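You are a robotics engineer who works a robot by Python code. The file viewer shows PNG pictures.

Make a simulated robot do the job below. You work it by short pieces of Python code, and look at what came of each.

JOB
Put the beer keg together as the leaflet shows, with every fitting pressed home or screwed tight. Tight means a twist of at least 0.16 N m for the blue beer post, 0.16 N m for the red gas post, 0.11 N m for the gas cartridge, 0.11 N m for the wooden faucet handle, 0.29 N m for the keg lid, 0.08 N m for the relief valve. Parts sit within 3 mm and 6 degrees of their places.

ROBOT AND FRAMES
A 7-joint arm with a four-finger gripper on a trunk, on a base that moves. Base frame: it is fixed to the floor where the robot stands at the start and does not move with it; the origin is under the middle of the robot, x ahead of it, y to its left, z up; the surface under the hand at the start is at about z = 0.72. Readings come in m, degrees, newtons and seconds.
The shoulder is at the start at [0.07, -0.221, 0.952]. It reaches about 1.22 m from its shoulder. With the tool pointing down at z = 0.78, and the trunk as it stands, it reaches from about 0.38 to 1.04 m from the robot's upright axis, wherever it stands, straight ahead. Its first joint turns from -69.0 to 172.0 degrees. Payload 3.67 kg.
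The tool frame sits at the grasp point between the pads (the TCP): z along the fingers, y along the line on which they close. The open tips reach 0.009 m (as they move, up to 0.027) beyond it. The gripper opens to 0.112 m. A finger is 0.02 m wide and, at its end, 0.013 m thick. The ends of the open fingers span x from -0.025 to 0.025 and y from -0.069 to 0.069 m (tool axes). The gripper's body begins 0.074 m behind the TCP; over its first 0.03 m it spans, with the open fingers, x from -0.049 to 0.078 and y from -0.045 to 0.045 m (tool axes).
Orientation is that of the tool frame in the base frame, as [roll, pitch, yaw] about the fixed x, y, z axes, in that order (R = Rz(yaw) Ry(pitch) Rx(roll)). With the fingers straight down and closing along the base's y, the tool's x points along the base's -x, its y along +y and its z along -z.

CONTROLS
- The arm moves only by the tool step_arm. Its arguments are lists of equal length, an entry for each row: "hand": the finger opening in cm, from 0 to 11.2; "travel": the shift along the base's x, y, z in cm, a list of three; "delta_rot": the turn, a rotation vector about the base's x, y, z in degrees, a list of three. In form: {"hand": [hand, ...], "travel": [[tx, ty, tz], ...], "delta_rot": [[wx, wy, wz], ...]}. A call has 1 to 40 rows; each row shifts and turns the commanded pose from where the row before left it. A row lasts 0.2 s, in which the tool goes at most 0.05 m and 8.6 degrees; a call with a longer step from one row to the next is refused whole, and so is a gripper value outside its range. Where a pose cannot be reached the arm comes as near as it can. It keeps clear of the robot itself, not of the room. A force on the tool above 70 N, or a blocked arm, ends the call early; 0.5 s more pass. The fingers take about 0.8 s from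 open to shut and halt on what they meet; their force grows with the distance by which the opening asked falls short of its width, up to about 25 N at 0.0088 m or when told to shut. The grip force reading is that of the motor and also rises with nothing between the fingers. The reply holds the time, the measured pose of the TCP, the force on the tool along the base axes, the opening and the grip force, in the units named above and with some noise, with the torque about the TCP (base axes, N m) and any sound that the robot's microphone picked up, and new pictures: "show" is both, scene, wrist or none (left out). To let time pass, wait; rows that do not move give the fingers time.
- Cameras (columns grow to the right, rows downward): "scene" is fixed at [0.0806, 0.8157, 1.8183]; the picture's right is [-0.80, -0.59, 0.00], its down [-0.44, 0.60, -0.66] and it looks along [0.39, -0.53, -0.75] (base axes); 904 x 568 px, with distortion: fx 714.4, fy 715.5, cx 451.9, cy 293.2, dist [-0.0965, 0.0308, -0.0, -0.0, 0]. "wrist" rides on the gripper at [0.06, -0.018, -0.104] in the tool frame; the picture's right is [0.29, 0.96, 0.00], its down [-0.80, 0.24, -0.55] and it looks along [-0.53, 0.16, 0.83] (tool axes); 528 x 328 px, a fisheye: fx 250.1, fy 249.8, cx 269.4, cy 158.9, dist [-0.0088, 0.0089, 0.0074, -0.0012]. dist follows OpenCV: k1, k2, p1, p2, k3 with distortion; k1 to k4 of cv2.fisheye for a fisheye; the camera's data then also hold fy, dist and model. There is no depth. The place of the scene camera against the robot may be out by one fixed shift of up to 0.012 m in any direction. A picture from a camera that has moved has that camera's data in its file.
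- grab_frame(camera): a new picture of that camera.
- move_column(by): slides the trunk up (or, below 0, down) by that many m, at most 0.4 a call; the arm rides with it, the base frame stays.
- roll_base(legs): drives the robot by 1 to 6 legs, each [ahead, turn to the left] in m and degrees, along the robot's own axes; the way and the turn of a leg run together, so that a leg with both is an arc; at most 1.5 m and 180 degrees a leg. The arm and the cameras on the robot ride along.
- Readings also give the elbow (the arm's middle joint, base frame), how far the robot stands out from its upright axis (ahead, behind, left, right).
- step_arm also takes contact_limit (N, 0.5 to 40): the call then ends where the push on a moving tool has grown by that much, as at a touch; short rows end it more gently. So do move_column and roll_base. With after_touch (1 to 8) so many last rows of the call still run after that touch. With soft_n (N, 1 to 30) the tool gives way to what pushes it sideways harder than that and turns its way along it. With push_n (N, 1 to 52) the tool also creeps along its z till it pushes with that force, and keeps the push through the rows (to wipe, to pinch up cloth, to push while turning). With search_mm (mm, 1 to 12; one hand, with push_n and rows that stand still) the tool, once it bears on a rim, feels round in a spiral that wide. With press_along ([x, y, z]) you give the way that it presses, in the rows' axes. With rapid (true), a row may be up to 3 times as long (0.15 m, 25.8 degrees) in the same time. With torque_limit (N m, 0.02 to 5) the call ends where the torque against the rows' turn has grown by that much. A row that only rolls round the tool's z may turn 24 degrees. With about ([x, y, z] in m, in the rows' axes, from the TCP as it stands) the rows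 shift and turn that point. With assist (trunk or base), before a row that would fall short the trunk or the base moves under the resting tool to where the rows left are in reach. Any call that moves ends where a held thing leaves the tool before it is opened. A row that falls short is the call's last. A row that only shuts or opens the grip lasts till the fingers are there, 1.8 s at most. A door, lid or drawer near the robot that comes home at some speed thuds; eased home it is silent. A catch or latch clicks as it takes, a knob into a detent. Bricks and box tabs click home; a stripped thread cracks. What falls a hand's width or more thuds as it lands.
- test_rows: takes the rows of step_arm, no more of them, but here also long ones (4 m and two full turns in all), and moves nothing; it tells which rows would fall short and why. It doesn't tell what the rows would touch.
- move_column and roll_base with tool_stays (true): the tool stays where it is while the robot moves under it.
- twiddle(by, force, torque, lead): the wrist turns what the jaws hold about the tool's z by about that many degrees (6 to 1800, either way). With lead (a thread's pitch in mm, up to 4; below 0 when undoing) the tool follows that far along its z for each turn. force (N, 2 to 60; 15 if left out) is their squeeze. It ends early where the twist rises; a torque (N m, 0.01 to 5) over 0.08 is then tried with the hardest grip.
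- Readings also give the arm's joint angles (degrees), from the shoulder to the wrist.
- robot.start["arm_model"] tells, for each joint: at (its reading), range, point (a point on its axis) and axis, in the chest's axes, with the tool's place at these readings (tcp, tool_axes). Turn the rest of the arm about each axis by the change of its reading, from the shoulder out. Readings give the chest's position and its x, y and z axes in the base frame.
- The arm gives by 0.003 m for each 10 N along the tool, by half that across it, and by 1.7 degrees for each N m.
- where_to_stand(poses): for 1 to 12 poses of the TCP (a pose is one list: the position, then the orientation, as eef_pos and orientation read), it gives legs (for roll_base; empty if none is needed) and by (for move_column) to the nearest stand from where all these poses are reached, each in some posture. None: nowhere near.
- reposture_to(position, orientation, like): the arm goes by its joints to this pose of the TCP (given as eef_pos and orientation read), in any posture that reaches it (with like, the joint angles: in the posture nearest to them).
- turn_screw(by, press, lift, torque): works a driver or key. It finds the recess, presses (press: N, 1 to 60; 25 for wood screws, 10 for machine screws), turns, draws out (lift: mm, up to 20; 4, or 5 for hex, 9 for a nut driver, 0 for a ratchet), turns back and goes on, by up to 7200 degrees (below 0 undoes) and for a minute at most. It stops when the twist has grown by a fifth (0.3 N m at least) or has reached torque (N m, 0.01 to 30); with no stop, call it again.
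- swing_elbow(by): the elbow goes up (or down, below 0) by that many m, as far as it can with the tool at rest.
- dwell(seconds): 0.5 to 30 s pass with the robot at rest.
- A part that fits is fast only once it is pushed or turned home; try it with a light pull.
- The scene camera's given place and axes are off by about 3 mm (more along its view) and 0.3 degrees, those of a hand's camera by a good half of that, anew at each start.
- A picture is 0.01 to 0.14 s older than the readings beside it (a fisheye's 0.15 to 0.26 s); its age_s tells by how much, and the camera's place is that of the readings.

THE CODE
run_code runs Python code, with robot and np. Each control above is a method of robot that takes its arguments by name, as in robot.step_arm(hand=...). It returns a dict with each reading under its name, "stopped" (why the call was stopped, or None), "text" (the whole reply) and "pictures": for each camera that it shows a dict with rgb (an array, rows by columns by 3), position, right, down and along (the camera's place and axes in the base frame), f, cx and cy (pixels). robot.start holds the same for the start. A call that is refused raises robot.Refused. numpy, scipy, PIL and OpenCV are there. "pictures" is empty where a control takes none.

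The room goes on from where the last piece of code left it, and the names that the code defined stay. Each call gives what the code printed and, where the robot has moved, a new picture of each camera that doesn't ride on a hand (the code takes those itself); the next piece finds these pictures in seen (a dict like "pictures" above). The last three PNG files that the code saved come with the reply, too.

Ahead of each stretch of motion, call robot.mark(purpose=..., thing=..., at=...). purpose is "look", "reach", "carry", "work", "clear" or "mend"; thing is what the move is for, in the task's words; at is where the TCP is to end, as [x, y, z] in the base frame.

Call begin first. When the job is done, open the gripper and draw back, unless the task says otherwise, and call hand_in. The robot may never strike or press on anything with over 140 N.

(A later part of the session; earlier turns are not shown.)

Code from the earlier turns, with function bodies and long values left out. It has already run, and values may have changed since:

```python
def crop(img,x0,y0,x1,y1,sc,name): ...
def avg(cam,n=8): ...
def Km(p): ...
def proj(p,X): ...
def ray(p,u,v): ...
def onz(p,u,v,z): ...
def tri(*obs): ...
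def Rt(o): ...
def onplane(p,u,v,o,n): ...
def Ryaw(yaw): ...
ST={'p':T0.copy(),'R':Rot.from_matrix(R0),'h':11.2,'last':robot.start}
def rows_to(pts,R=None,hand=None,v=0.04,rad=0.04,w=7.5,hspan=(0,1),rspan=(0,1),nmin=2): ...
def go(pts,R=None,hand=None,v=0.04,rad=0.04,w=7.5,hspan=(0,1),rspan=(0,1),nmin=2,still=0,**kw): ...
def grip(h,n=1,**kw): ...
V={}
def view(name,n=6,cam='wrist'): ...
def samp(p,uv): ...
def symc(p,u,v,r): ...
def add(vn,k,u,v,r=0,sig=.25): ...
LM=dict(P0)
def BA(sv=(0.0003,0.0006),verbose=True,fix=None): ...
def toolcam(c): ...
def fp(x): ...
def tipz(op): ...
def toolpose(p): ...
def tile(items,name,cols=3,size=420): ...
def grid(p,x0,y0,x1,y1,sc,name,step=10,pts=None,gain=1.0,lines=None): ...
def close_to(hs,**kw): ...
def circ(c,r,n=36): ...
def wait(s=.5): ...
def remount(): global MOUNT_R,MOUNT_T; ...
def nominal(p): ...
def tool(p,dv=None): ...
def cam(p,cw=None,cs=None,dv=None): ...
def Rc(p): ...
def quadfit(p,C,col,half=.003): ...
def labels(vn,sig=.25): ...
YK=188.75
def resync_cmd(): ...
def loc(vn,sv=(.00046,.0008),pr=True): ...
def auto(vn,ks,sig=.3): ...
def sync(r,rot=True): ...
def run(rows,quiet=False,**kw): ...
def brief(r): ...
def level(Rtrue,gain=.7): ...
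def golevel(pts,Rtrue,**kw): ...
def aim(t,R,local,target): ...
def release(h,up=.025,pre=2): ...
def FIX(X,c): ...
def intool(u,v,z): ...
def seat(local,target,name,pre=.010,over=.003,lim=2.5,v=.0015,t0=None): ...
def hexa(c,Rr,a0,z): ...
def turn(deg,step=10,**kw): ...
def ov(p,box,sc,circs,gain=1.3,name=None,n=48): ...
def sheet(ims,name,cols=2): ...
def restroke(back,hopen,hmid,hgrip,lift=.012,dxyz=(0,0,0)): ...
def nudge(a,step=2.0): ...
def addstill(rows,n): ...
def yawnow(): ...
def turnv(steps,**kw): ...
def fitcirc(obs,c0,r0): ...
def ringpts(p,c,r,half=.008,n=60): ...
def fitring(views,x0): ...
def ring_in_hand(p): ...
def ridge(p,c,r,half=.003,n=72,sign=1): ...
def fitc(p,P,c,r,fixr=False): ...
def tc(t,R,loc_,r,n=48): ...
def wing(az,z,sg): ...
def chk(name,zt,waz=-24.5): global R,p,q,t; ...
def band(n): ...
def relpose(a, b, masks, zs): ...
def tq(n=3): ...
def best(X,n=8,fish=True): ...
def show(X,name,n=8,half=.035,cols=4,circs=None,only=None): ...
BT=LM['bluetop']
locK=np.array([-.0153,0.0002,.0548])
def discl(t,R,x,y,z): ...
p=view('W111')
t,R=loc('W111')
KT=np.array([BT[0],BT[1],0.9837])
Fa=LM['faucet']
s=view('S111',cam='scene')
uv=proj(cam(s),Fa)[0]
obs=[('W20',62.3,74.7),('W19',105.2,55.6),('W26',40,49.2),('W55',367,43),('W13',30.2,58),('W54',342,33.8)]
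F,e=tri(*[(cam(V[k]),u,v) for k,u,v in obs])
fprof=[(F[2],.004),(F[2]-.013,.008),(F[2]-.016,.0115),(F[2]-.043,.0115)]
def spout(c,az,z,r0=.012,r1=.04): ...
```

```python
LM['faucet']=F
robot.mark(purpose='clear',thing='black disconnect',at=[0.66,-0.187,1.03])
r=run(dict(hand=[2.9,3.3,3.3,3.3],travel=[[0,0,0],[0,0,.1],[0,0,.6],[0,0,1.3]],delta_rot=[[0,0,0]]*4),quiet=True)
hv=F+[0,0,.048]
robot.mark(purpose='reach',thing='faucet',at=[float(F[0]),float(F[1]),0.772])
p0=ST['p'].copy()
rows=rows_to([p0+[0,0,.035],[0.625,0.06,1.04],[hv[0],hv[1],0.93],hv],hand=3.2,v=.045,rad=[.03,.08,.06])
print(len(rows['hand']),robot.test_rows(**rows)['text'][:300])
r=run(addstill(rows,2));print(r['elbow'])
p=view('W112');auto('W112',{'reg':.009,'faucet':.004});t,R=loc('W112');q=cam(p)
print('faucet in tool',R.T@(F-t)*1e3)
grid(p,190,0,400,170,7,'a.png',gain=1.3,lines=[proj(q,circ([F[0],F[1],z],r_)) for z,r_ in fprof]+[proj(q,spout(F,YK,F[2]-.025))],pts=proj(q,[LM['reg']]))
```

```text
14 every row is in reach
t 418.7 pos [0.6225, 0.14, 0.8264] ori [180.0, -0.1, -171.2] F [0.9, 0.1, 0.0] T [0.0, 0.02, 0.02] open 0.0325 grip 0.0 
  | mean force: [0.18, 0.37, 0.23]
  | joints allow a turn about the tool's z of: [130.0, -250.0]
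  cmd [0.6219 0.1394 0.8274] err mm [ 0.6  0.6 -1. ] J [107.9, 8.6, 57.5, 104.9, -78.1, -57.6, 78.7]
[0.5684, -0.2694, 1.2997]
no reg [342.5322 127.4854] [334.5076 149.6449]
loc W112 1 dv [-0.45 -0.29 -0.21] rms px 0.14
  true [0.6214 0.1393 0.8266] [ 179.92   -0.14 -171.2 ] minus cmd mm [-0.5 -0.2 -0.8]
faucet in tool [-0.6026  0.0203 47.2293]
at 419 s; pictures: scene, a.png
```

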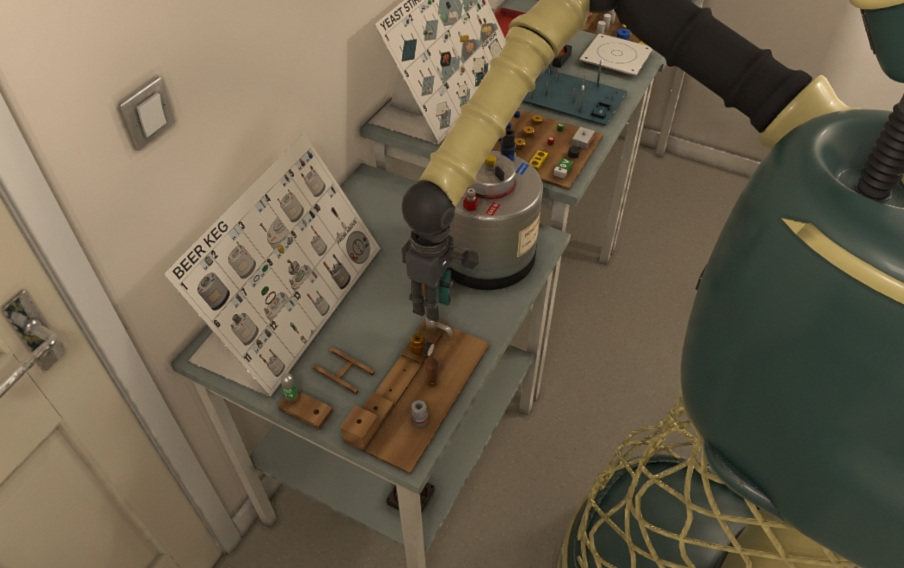

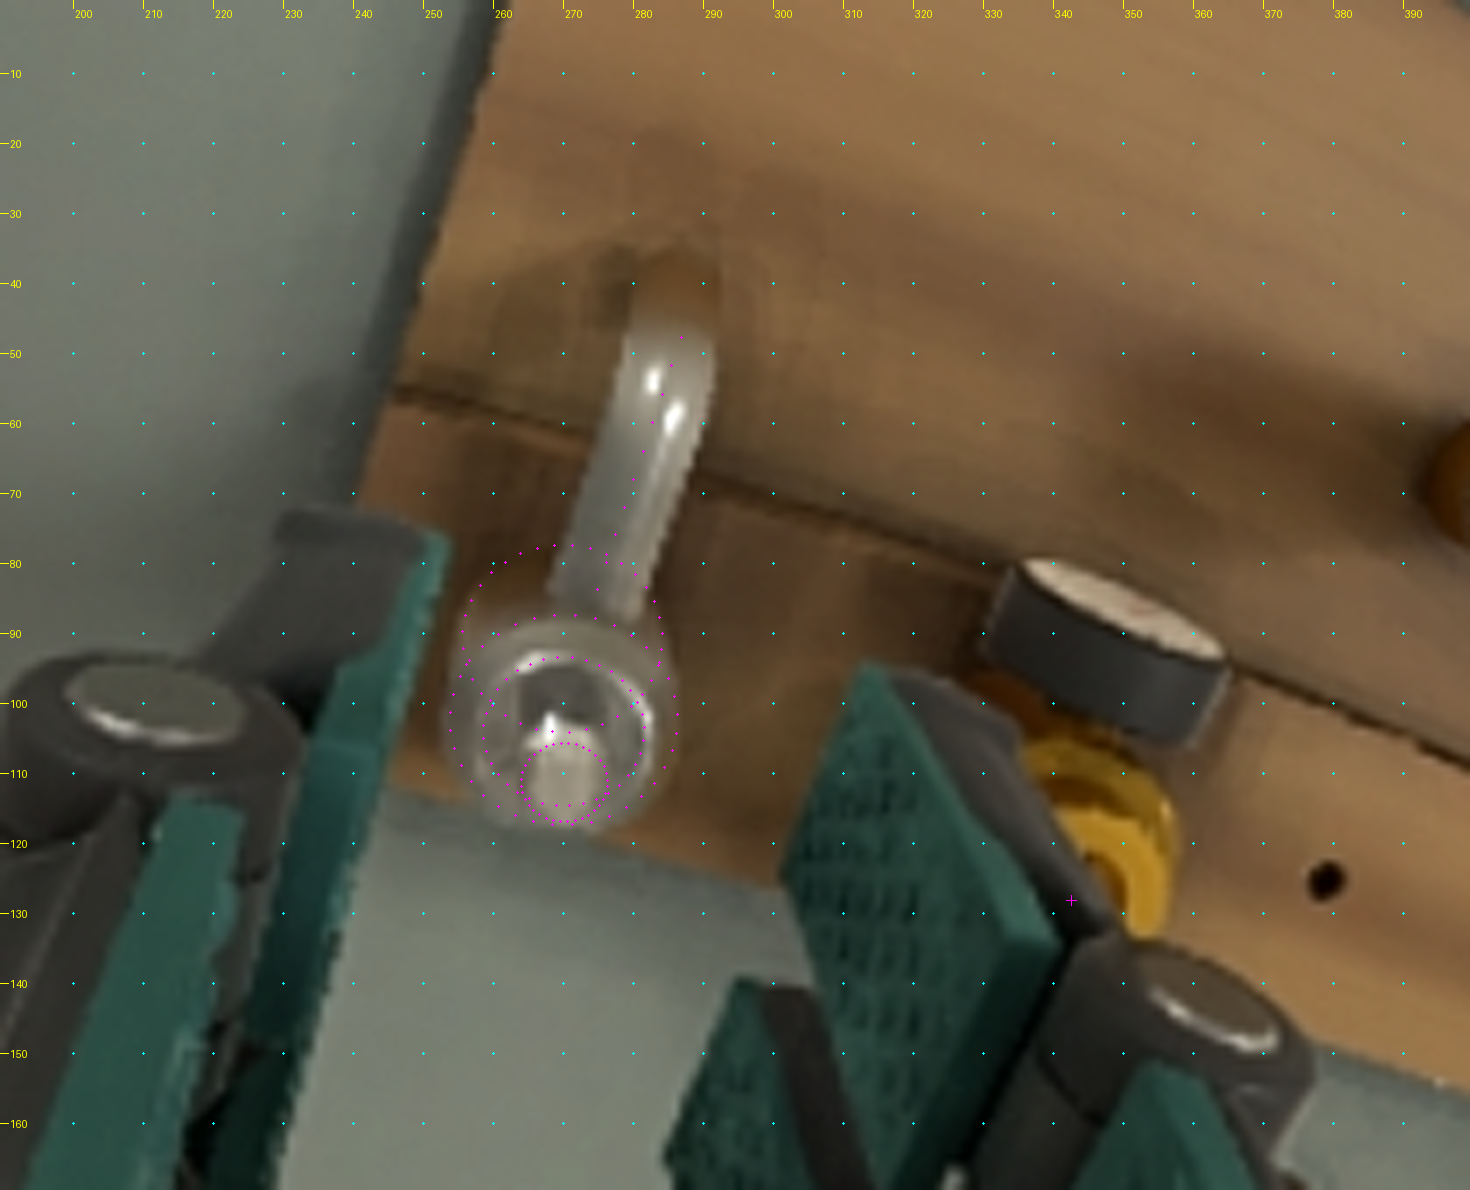

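```python
d=aim(t,R,[0.0003,0,-.006],F);p0=ST['p'].copy()
r=go([p0+[d[0],d[1],-.02],p0+d],v=.018,rad=.01,still=1)
r=close_to([2.4,1.2,1.2])
p=view('W113');t,R=loc('W113');q=cam(p)
print('faucet in tool',R.T@(F-t)*1e3)
fprof=[(F[2],.004),(F[2]-.012,.0085),(F[2]-.0155,.012),(F[2]-.043,.012)]
grid(p,220,0,340,180,7,'a.png',gain=1.6,lines=[proj(q,circ([F[0],F[1],z],r_)) for z,r_ in fprof]+[proj(q,spout(F,YK,F[2]-.025))])
```

```text
t 420.2 pos [0.6227, 0.1403, 0.7741] ori [180.0, -0.1, -171.2] F [0.5, 0.2, 0.2] T [-0.03, -0.04, -0.01] open 0.0325 grip 0.1 
  | joints allow a turn about the tool's z of: [120.0, -250.0]
  cmd [0.6227 0.1397 0.7741] err mm [ 0.   0.6 -0. ] J [104.4, 7.0, 54.9, 103.1, -81.4, -54.8, 79.8]
t 421.4 pos [0.6227, 0.1392, 0.7727] ori [179.9, -0.1, -171.2] F [0.0, 0.6, 0.3] T [0.03, -0.02, -0.02] open 0.0215 grip 21.9 
  | mean force: [0.11, 0.35, -0.02]
  | joints allow a turn about the tool's z of: [120.0, -250.0]
  cmd [0.6227 0.1397 0.7741] err mm [ 0.  -0.5 -1.4] J [104.5, 7.1, 54.8, 103.2, -81.5, -54.7, 79.9]
  true [0.6223 0.1393 0.7728] [ 179.83   -0.06 -171.15] minus cmd mm [-0.3 -0.3 -1.4]
faucet in tool [ 0.4066  0.2121 -6.6224]
at 421 s; pictures: scene, a.png
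```

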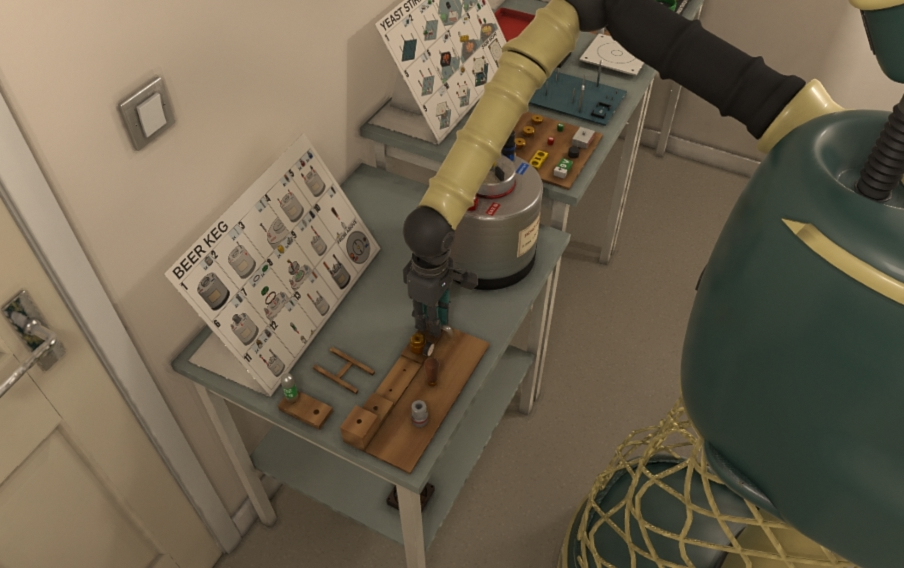

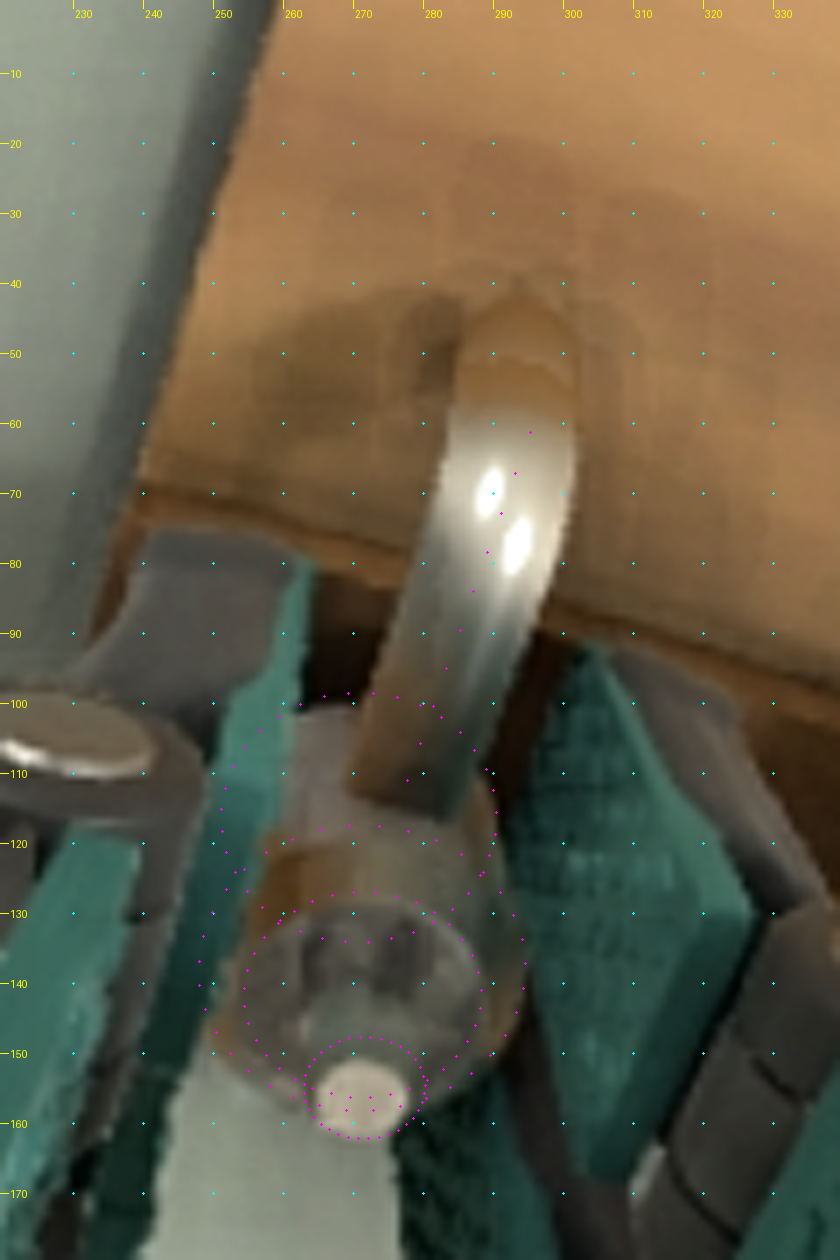

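```python
hv=KT+[0,0,.069]
robot.mark(purpose='carry',thing='faucet',at=[float(KT[0]),float(KT[1]),1.02])
p0=ST['p'].copy()
rows=rows_to([p0+[0,0,.10],[0.625,0.11,1.07],[0.66,-0.12,1.085],hv+[0,0,.025],hv],v=.045,rad=[.04,.10,.05,.02])
print(len(rows['hand']),robot.test_rows(**rows)['text'][:300])
r=run(addstill(rows,2));print(r['elbow'])
p=view('W114');print(labels('W114'));auto('W114',{'redtop':.007});t,R=loc('W114');q=cam(p)
print('disconnect in tool',R.T@(KT-t)*1e3)
grid(p,220,0,340,180,7,'a.png',gain=1.5,lines=[proj(q,tc(t,R,[0,0,z],r_)) for z,r_ in[(-.0066,.0032),(.0345,.012)]]+[proj(q,circ(KT,.012)),proj(q,circ(KT,.0062)),proj(q,circ(KT-[0,0,.0446],.0142))])
s=view('S114',cam='scene');qs=cam(s);uv=proj(qs,KT)[0]
grid(s,int(uv[0])-30,int(uv[1])-45,int(uv[0])+40,int(uv[1])+35,12,'b.png',gain=1.5,lines=[proj(qs,circ(KT,.012))],pts=proj(qs,[t+R@[0,0,z] for z in(.0345,.048)]))
```

```text
16 every row is in reach
t 425.8 pos [0.6759, -0.1851, 1.0526] ori [179.9, -0.1, -171.2] F [0.0, 0.7, -0.6] T [0.03, 0.0, 0.0] open 0.0215 grip 22.0 
  | mean force: [0.15, -0.2, -0.94]
  | joints allow a turn about the tool's z of: [190.0, -220.0]
  cmd [ 0.6756 -0.1853  1.0527] err mm [ 0.3  0.2 -0.1] J [124.8, 45.3, 59.7, 112.4, -69.0, -77.7, 49.5]
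[0.4005, -0.5696, 1.3634]
6
loc W114 7 dv [-0.37 -0.61 -0.06] rms px 0.16
  true [ 0.6756 -0.1854  1.0528] [ 179.9    -0.13 -171.12] minus cmd mm [-0.1 -0.2  0.1]
disconnect in tool [-0.247   0.0339 69.0571]
at 426 s; pictures: scene, a.png, b.png
```

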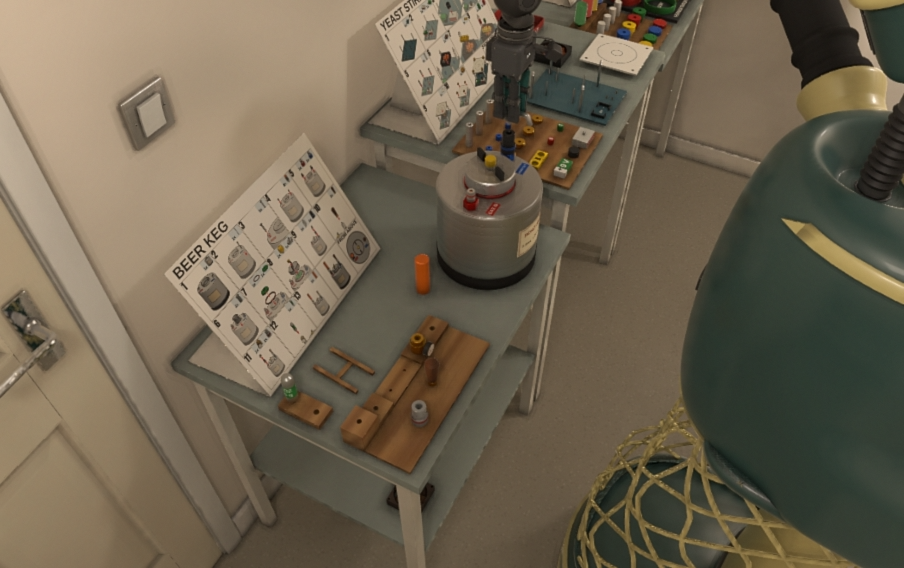

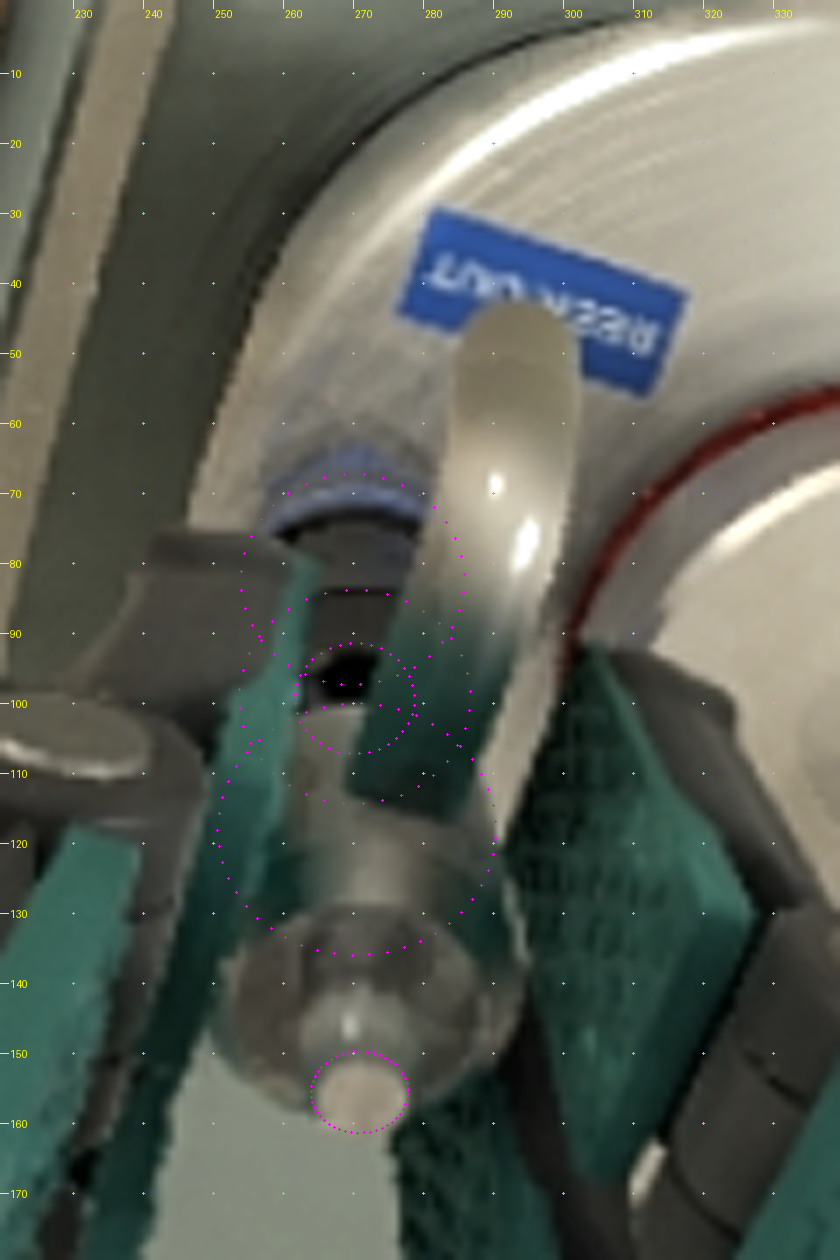

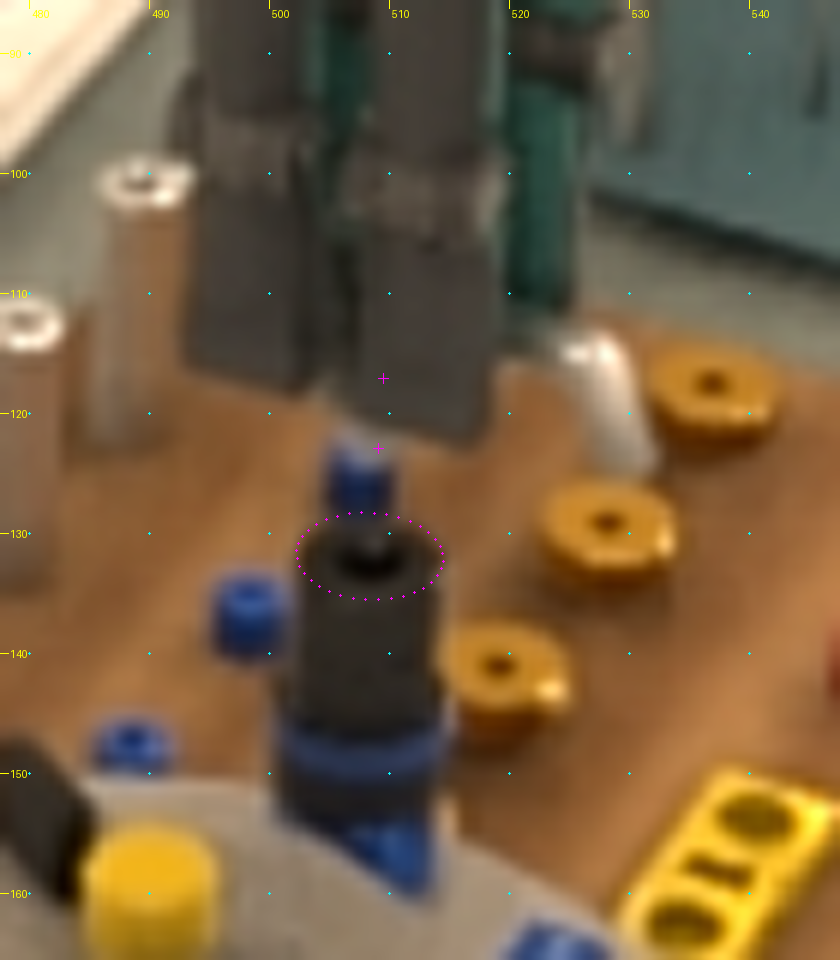

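```python
locF=np.array([0,0,.0345])
t,R=seat(locF,KT,'W115',pre=.017,over=.002,lim=4,v=.003,t0=(t,R))
p=V['W115b'];q=cam(p)
grid(p,220,0,340,180,7,'a.png',gain=1.5,lines=[proj(q,tc(t,R,[0,0,z],r_)) for z,r_ in[(-.0066,.0032),(.0345,.012)]]+[proj(q,circ(KT-[0,0,.0446],.0142))])
```

```text
loc W115 6 dv [-0.39 -0.02  0.55] rms px 0.22
  true [ 0.676  -0.1848  1.0353] [ 179.82   -0.07 -171.12] minus cmd mm [0.2 0.3 0.2]
offset mm [ -0.3009  -0.5606 -17.1039]
t 429.0 pos [0.676, -0.1853, 1.0201] ori [179.8, -0.1, -171.2] F [-0.8, 2.0, 0.7] T [0.08, 0.04, 0.0] open 0.0215 grip 21.8 STOP
  | joints allow a turn about the tool's z of: [190.0, -220.0]
  | heard: snap
  | stopped in row 8: the force on the tool changed by as much as was asked; the commanded pose now lies on the row's line, as far along as the tool got
  cmd [ 0.6755 -0.1857  1.0201] err mm [ 0.5  0.4 -0. ] J [122.8, 45.4, 58.5, 113.2, -71.3, -75.3, 50.2]
loc W115b 6 dv [-0.2   0.16  0.15] rms px 0.13
  true [ 0.6755 -0.1852  1.0202] [ 179.76   -0.11 -171.1 ] minus cmd mm [0.1 0.5 0.1]
target in tool mm [-0.1476 -0.2146 36.4648]
at 429 s; pictures: scene, a.png
```

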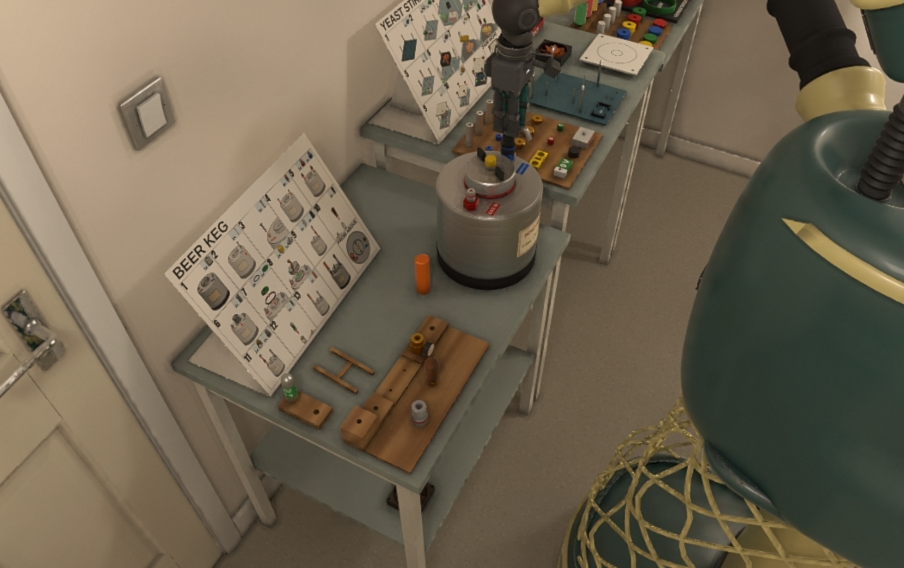

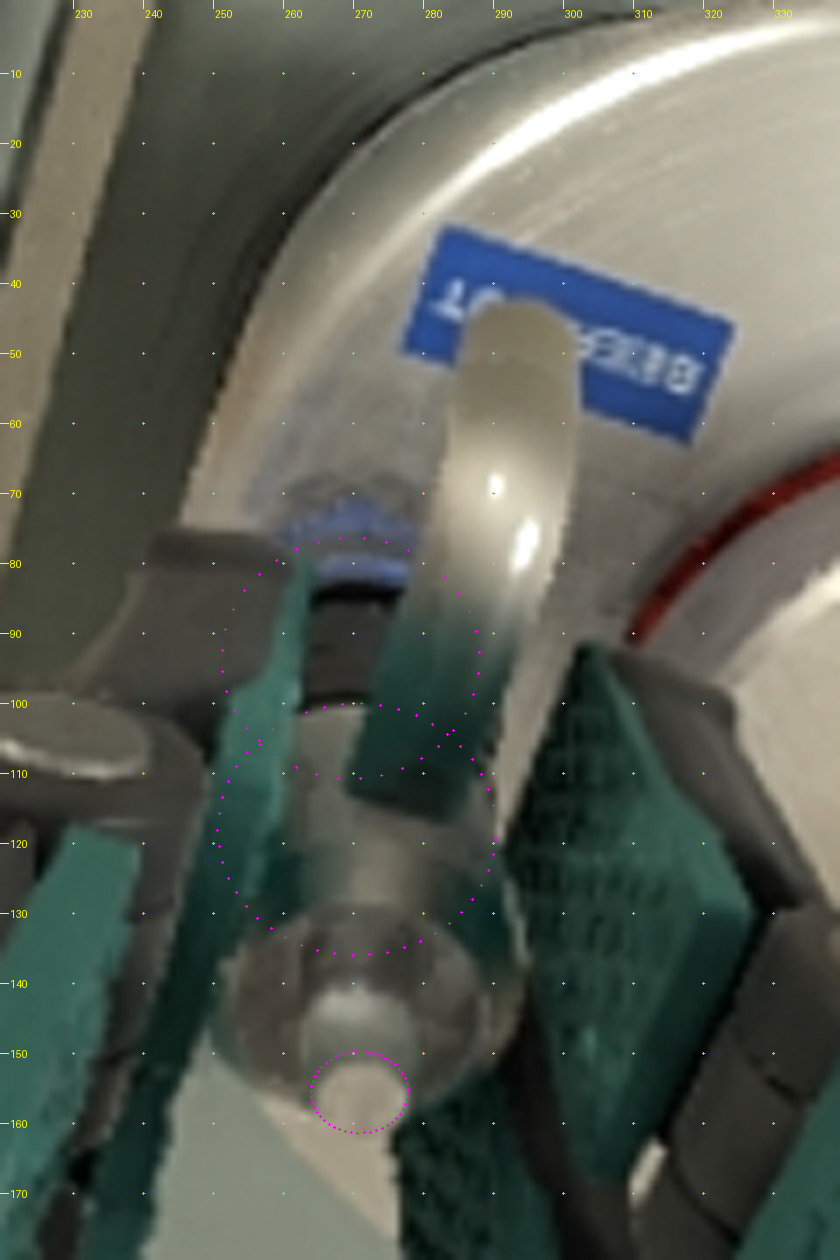

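```python
robot.mark(purpose='work',thing='faucet',at=[float(KT[0]),float(KT[1]),1.019])
r=go(ST['p']+[0,-.0002,-.009],v=.0018,contact_limit=15)
p=view('W116');labels('W116');t,R=loc('W116');q=cam(p)
print('disconnect in tool',R.T@(KT-t)*1e3)
grid(p,220,0,340,180,7,'a.png',gain=1.5,lines=[proj(q,tc(t,R,[0,0,z],r_)) for z,r_ in[(-.0066,.0032),(.0345,.012)]]+[proj(q,spout(KT,YK,t[2]-.0184))])
Hh=LM['handle']
show(Hh+[0,0,-.03],'b.png',n=8,half=.05)
```

```text
t 431.0 pos [0.6761, -0.1853, 1.0201] ori [179.8, -0.1, -171.2] F [-0.5, 0.3, 0.7] T [0.07, 0.04, -0.02] open 0.0215 grip 21.4 STOP
  | joints allow a turn about the tool's z of: [190.0, -220.0]
  | stopped in row 7: the force on the tool changed by as much as was asked; the commanded pose now lies on the row's line, as far along as the tool got
  cmd [ 0.6755 -0.1857  1.0201] err mm [ 0.6  0.4 -0. ] J [123.0, 45.2, 58.1, 113.2, -71.1, -75.1, 50.1]
loc W116 6 dv [-0.37  0.14  0.15] rms px 0.25
  true [ 0.6755 -0.1852  1.0201] [ 179.76   -0.12 -171.09] minus cmd mm [0.  0.5 0. ]
disconnect in tool [-0.2057 -0.2364 36.4478]
at 431 s; pictures: scene, a.png, b.png
```

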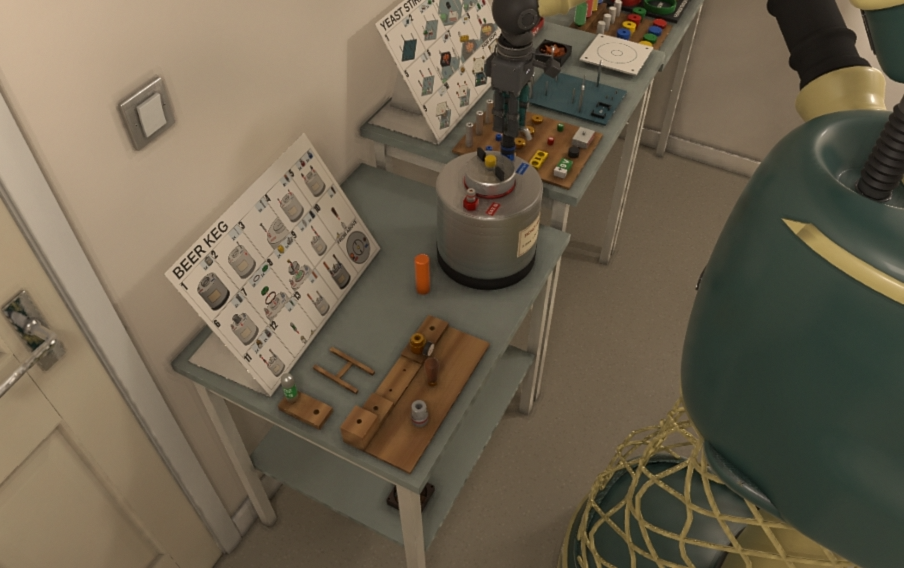

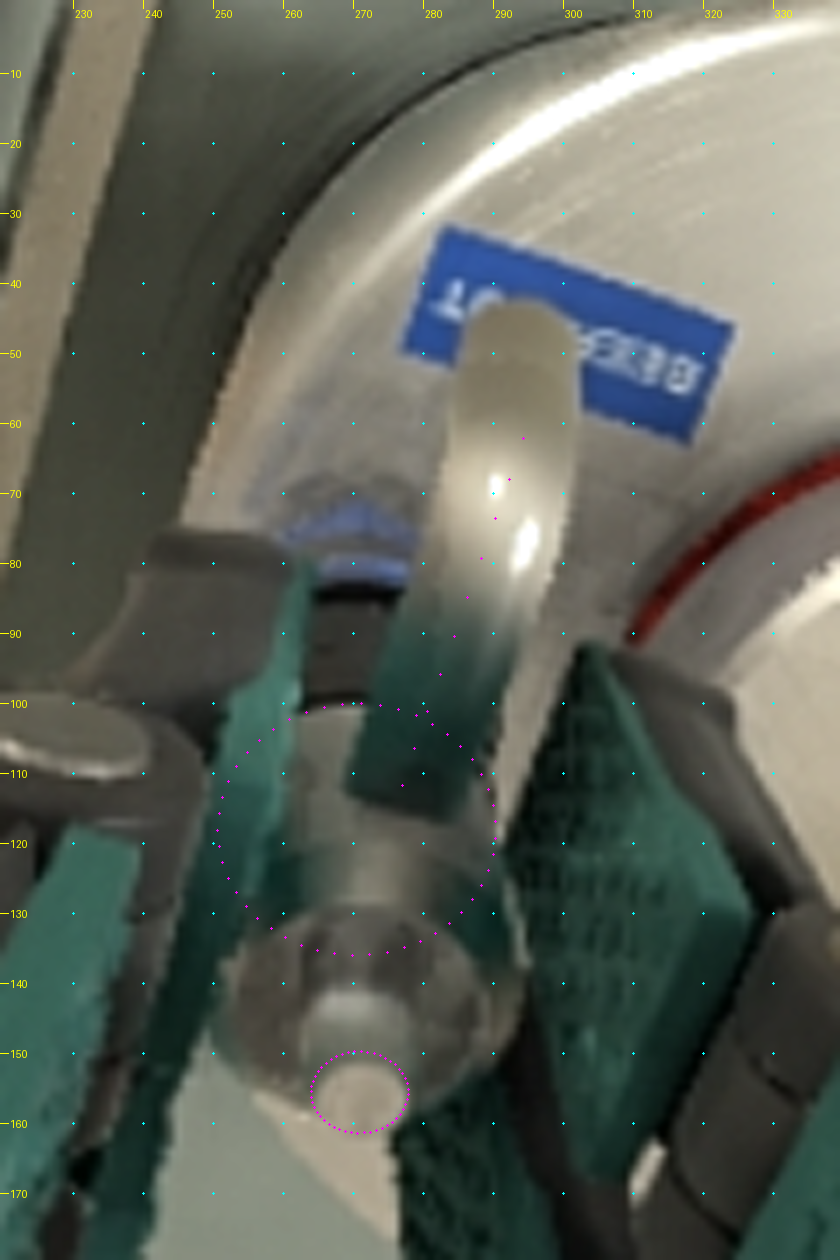

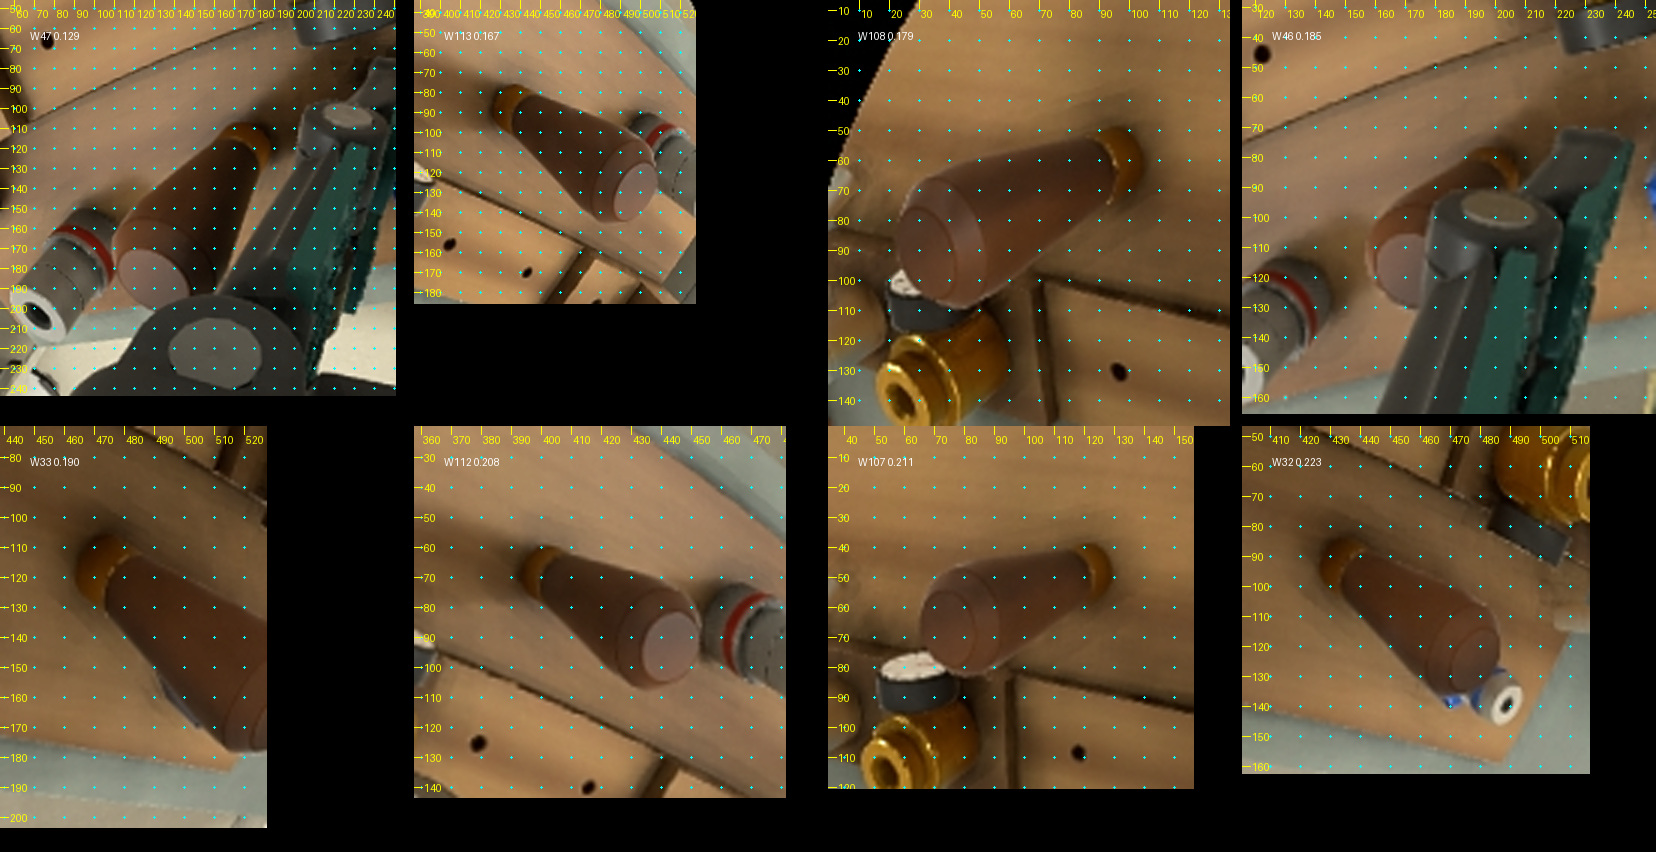

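```python
STUD=np.array([BT[0],BT[1],1.0267]);LM['stud']=STUD
obs=[('W113',487.5,129),('W108',32.5,91),('W112',442.5,93),('W107',74,68.5),('W47',119.5,186.5),('W32',475,123.5)]
Hh,e=tri(*[(cam(V[k]),u,v) for k,u,v in obs]);print(Hh,e)
hprof=[(Hh[2],.009),(Hh[2]-.006,.0125),(Hh[2]-.02,.012),(.737,.008),(.727,.0085)]
show(Hh+[0,0,-.03],'a.png',only=['W47','W113','W108','W112','W107','W33'],half=.045,cols=3,circs=[circ([Hh[0],Hh[1],z],r_) for z,r_ in hprof])
```

```text
[0.5498 0.2353 0.7904] [array([7.8, 0.6]), array([2.1, 1.2]), array([-0.3,  0.7]), array([ 1.7, -0.1]), array([ 8.7, -3.9]), array([ 2.8, -0.8])]
at 431 s; pictures: a.png
```

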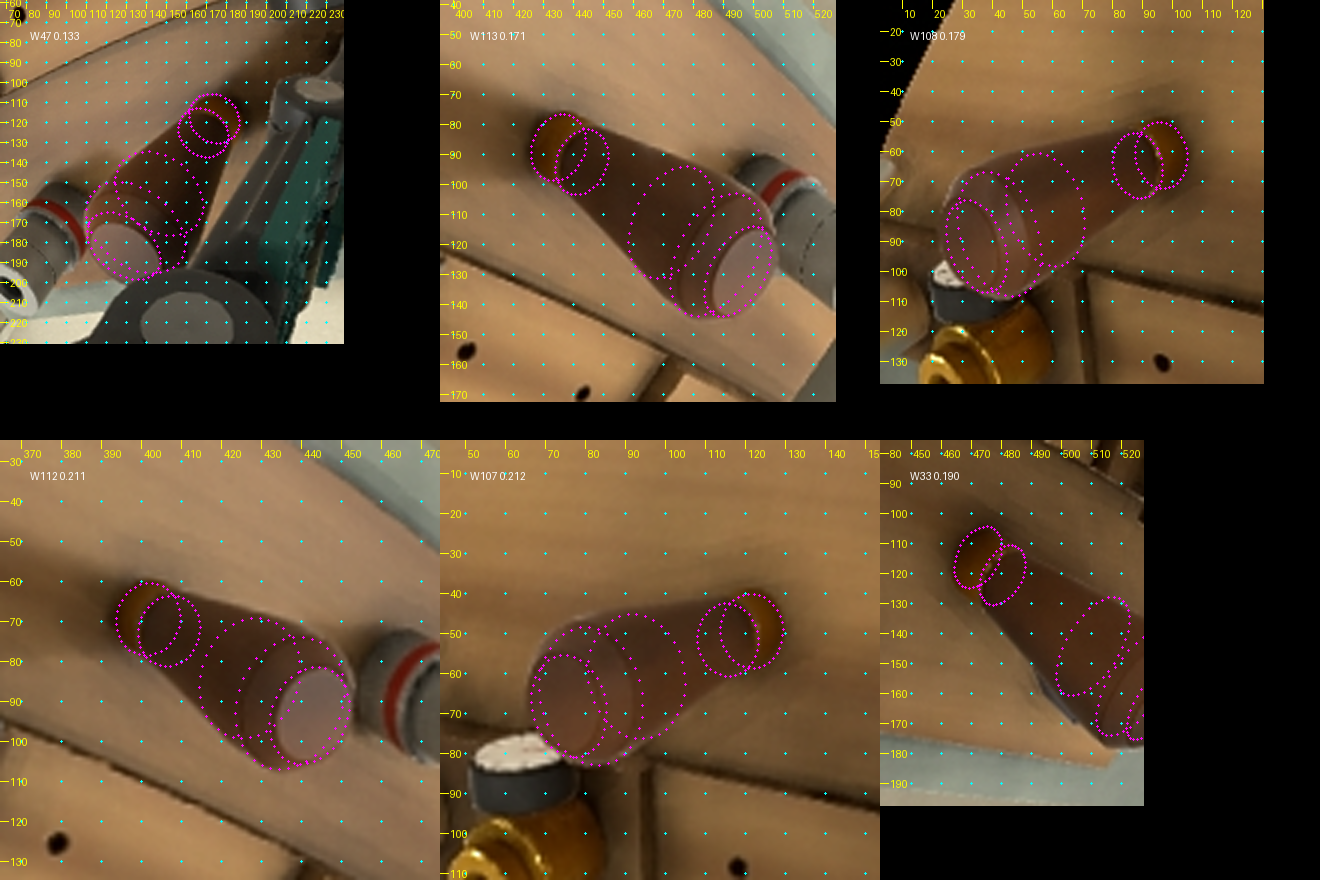

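```python
LM['handle']=Hh
robot.mark(purpose='clear',thing='faucet',at=[0.675,-0.185,1.07])
r=run(dict(hand=[2.6,3.1,3.1,3.1],travel=[[0,0,0],[0,0,.1],[0,0,.8],[0,0,1.8]],delta_rot=[[0,0,0]]*4),quiet=True)
hv=Hh+[0,0,.046]
robot.mark(purpose='reach',thing='wooden faucet handle',at=[float(Hh[0]),float(Hh[1]),0.793])
p0=ST['p'].copy()
rows=rows_to([p0+[0,0,.05],[0.60,0.06,1.06],[hv[0],hv[1],0.94],hv],hand=3.5,v=.045,rad=[.028,.10,.07])
print(len(rows['hand']),robot.test_rows(**rows)['text'][:300])
r=run(addstill(rows,2));print(r['elbow'])
p=view('W117');auto('W117',{'grey':.010,'reg':.009});t,R=loc('W117');q=cam(p)
print('handle in tool',R.T@(Hh-t)*1e3)
hprof=[(Hh[2],.0085),(Hh[2]-.006,.013),(.737,.008),(.727,.0085)]
grid(p,220,40,330,150,10,'a.png',gain=1.6,lines=[proj(q,circ([Hh[0],Hh[1],z],r_)) for z,r_ in hprof])
```

```text
16 every row is in reach
t 436.9 pos [0.5508, 0.2343, 0.8356] ori [179.9, 0.0, -171.3] F [0.6, 0.2, 0.8] T [-0.02, -0.03, 0.03] open 0.0334 grip 0.1 
  | mean force: [0.0, -0.06, -0.15]
  | joints allow a turn about the tool's z of: [100.0, -260.0]
  cmd [0.5498 0.2353 0.8364] err mm [ 1.  -1.  -0.8] J [110.7, -2.5, 58.9, 104.7, -74.9, -55.1, 87.8]
[0.5631, -0.1673, 1.3245]
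no reg [191.9353 148.8335] [188.7827 147.6415]
loc W117 1 dv [-0.2   0.9   0.41] rms px 0.25
  true [0.55   0.2358 0.8353] [ 179.81    0.02 -171.22] minus cmd mm [ 0.3  0.5 -1. ]
handle in tool [ 0.3918 -0.6154 44.9502]
at 437 s; pictures: scene, a.png
```

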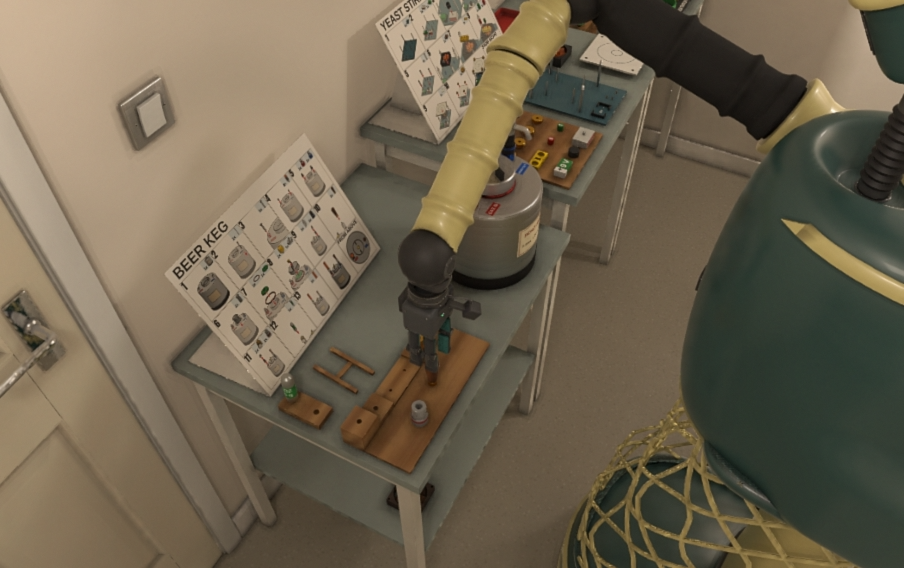

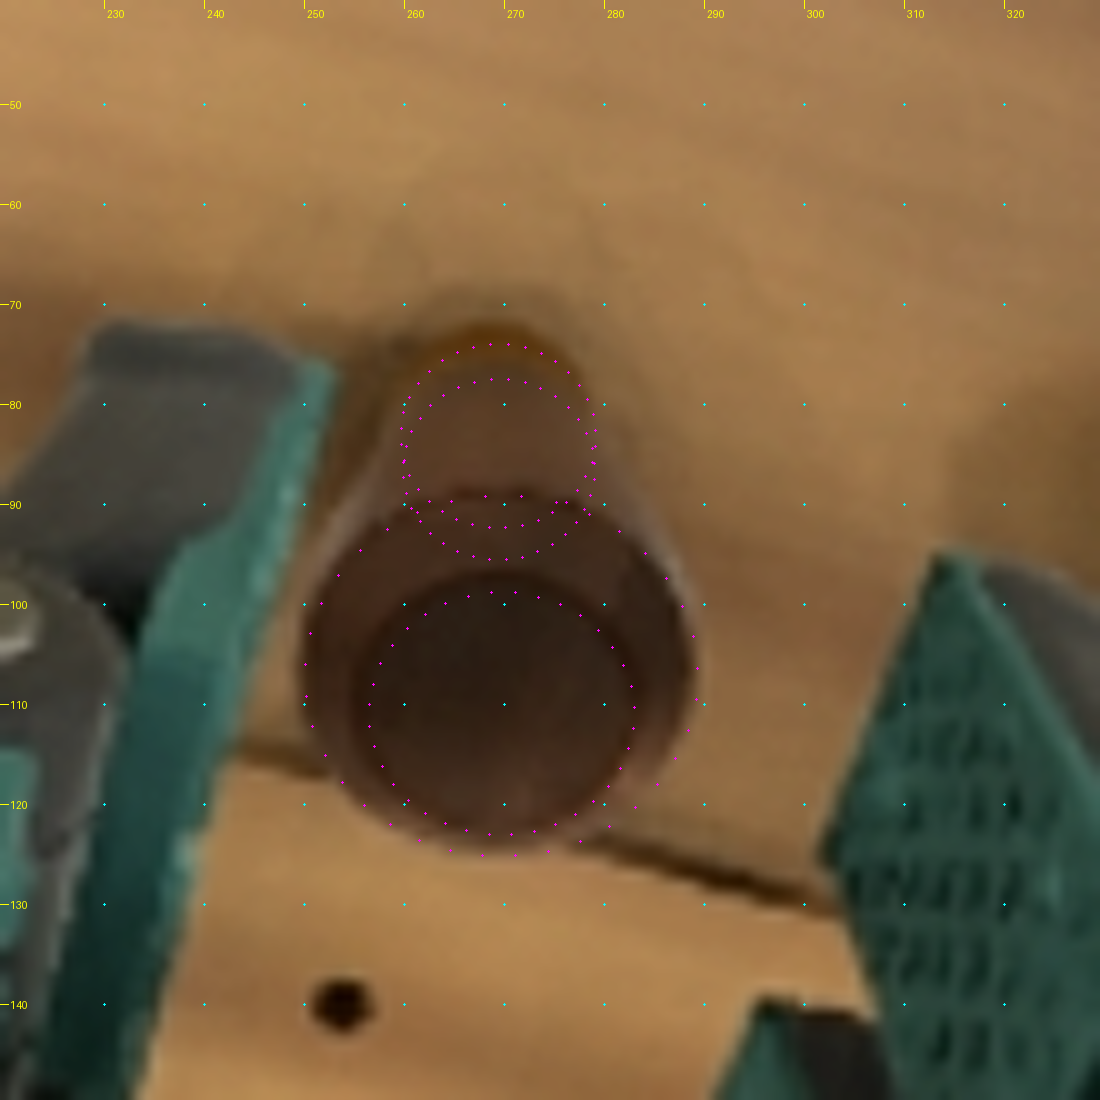

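```python
Hn=onz(q,269.1,109.9,Hh[2]);print(Hn)
d=aim(t,R,[0,0,.003],Hn);p0=ST['p'].copy()
r=go([p0+[d[0],d[1],-.016],p0+d],v=.016,rad=.008,still=2)
p=view('W118');auto('W118',{'grey':.010});t,R=loc('W118');q=cam(p)
print('handle in tool',R.T@(Hn-t)*1e3)
def handl(t,R,x,y,z,xb=None,yb=None):
    xb=x if xb is None else xb;yb=y if yb is None else yb
    return [proj(q,tc(t,R,c,r_)) for c,r_ in[([x,y,z],.0091),([x,y,z+.006],.013),([xb,yb,z+.0634],.009)]]
grid(p,220,80,330,190,10,'a.png',gain=1.8,lines=handl(t,R,0,0,.003))
```

```text
[0.5491 0.2345 0.7904]
t 438.2 pos [0.5486, 0.2333, 0.7923] ori [179.9, 0.0, -171.3] F [-0.1, 0.9, -1.0] T [0.01, 0.01, -0.02] open 0.0334 grip 0.1 
  | mean force: [-0.24, 0.01, -0.2]
  | joints allow a turn about the tool's z of: [100.0, -260.0]
  cmd [0.5488 0.234  0.7944] err mm [-0.2 -0.7 -2.1] J [107.7, -3.7, 56.6, 103.7, -78.1, -53.2, 89.3]
loc W118 1 dv [0.11 0.23 0.22] rms px 0.08
  true [0.5489 0.2338 0.7931] [ 179.88    0.03 -171.24] minus cmd mm [ 0.1 -0.2 -1.3]
handle in tool [-0.3363  0.678   2.7002]
at 438 s; pictures: scene, a.png
```

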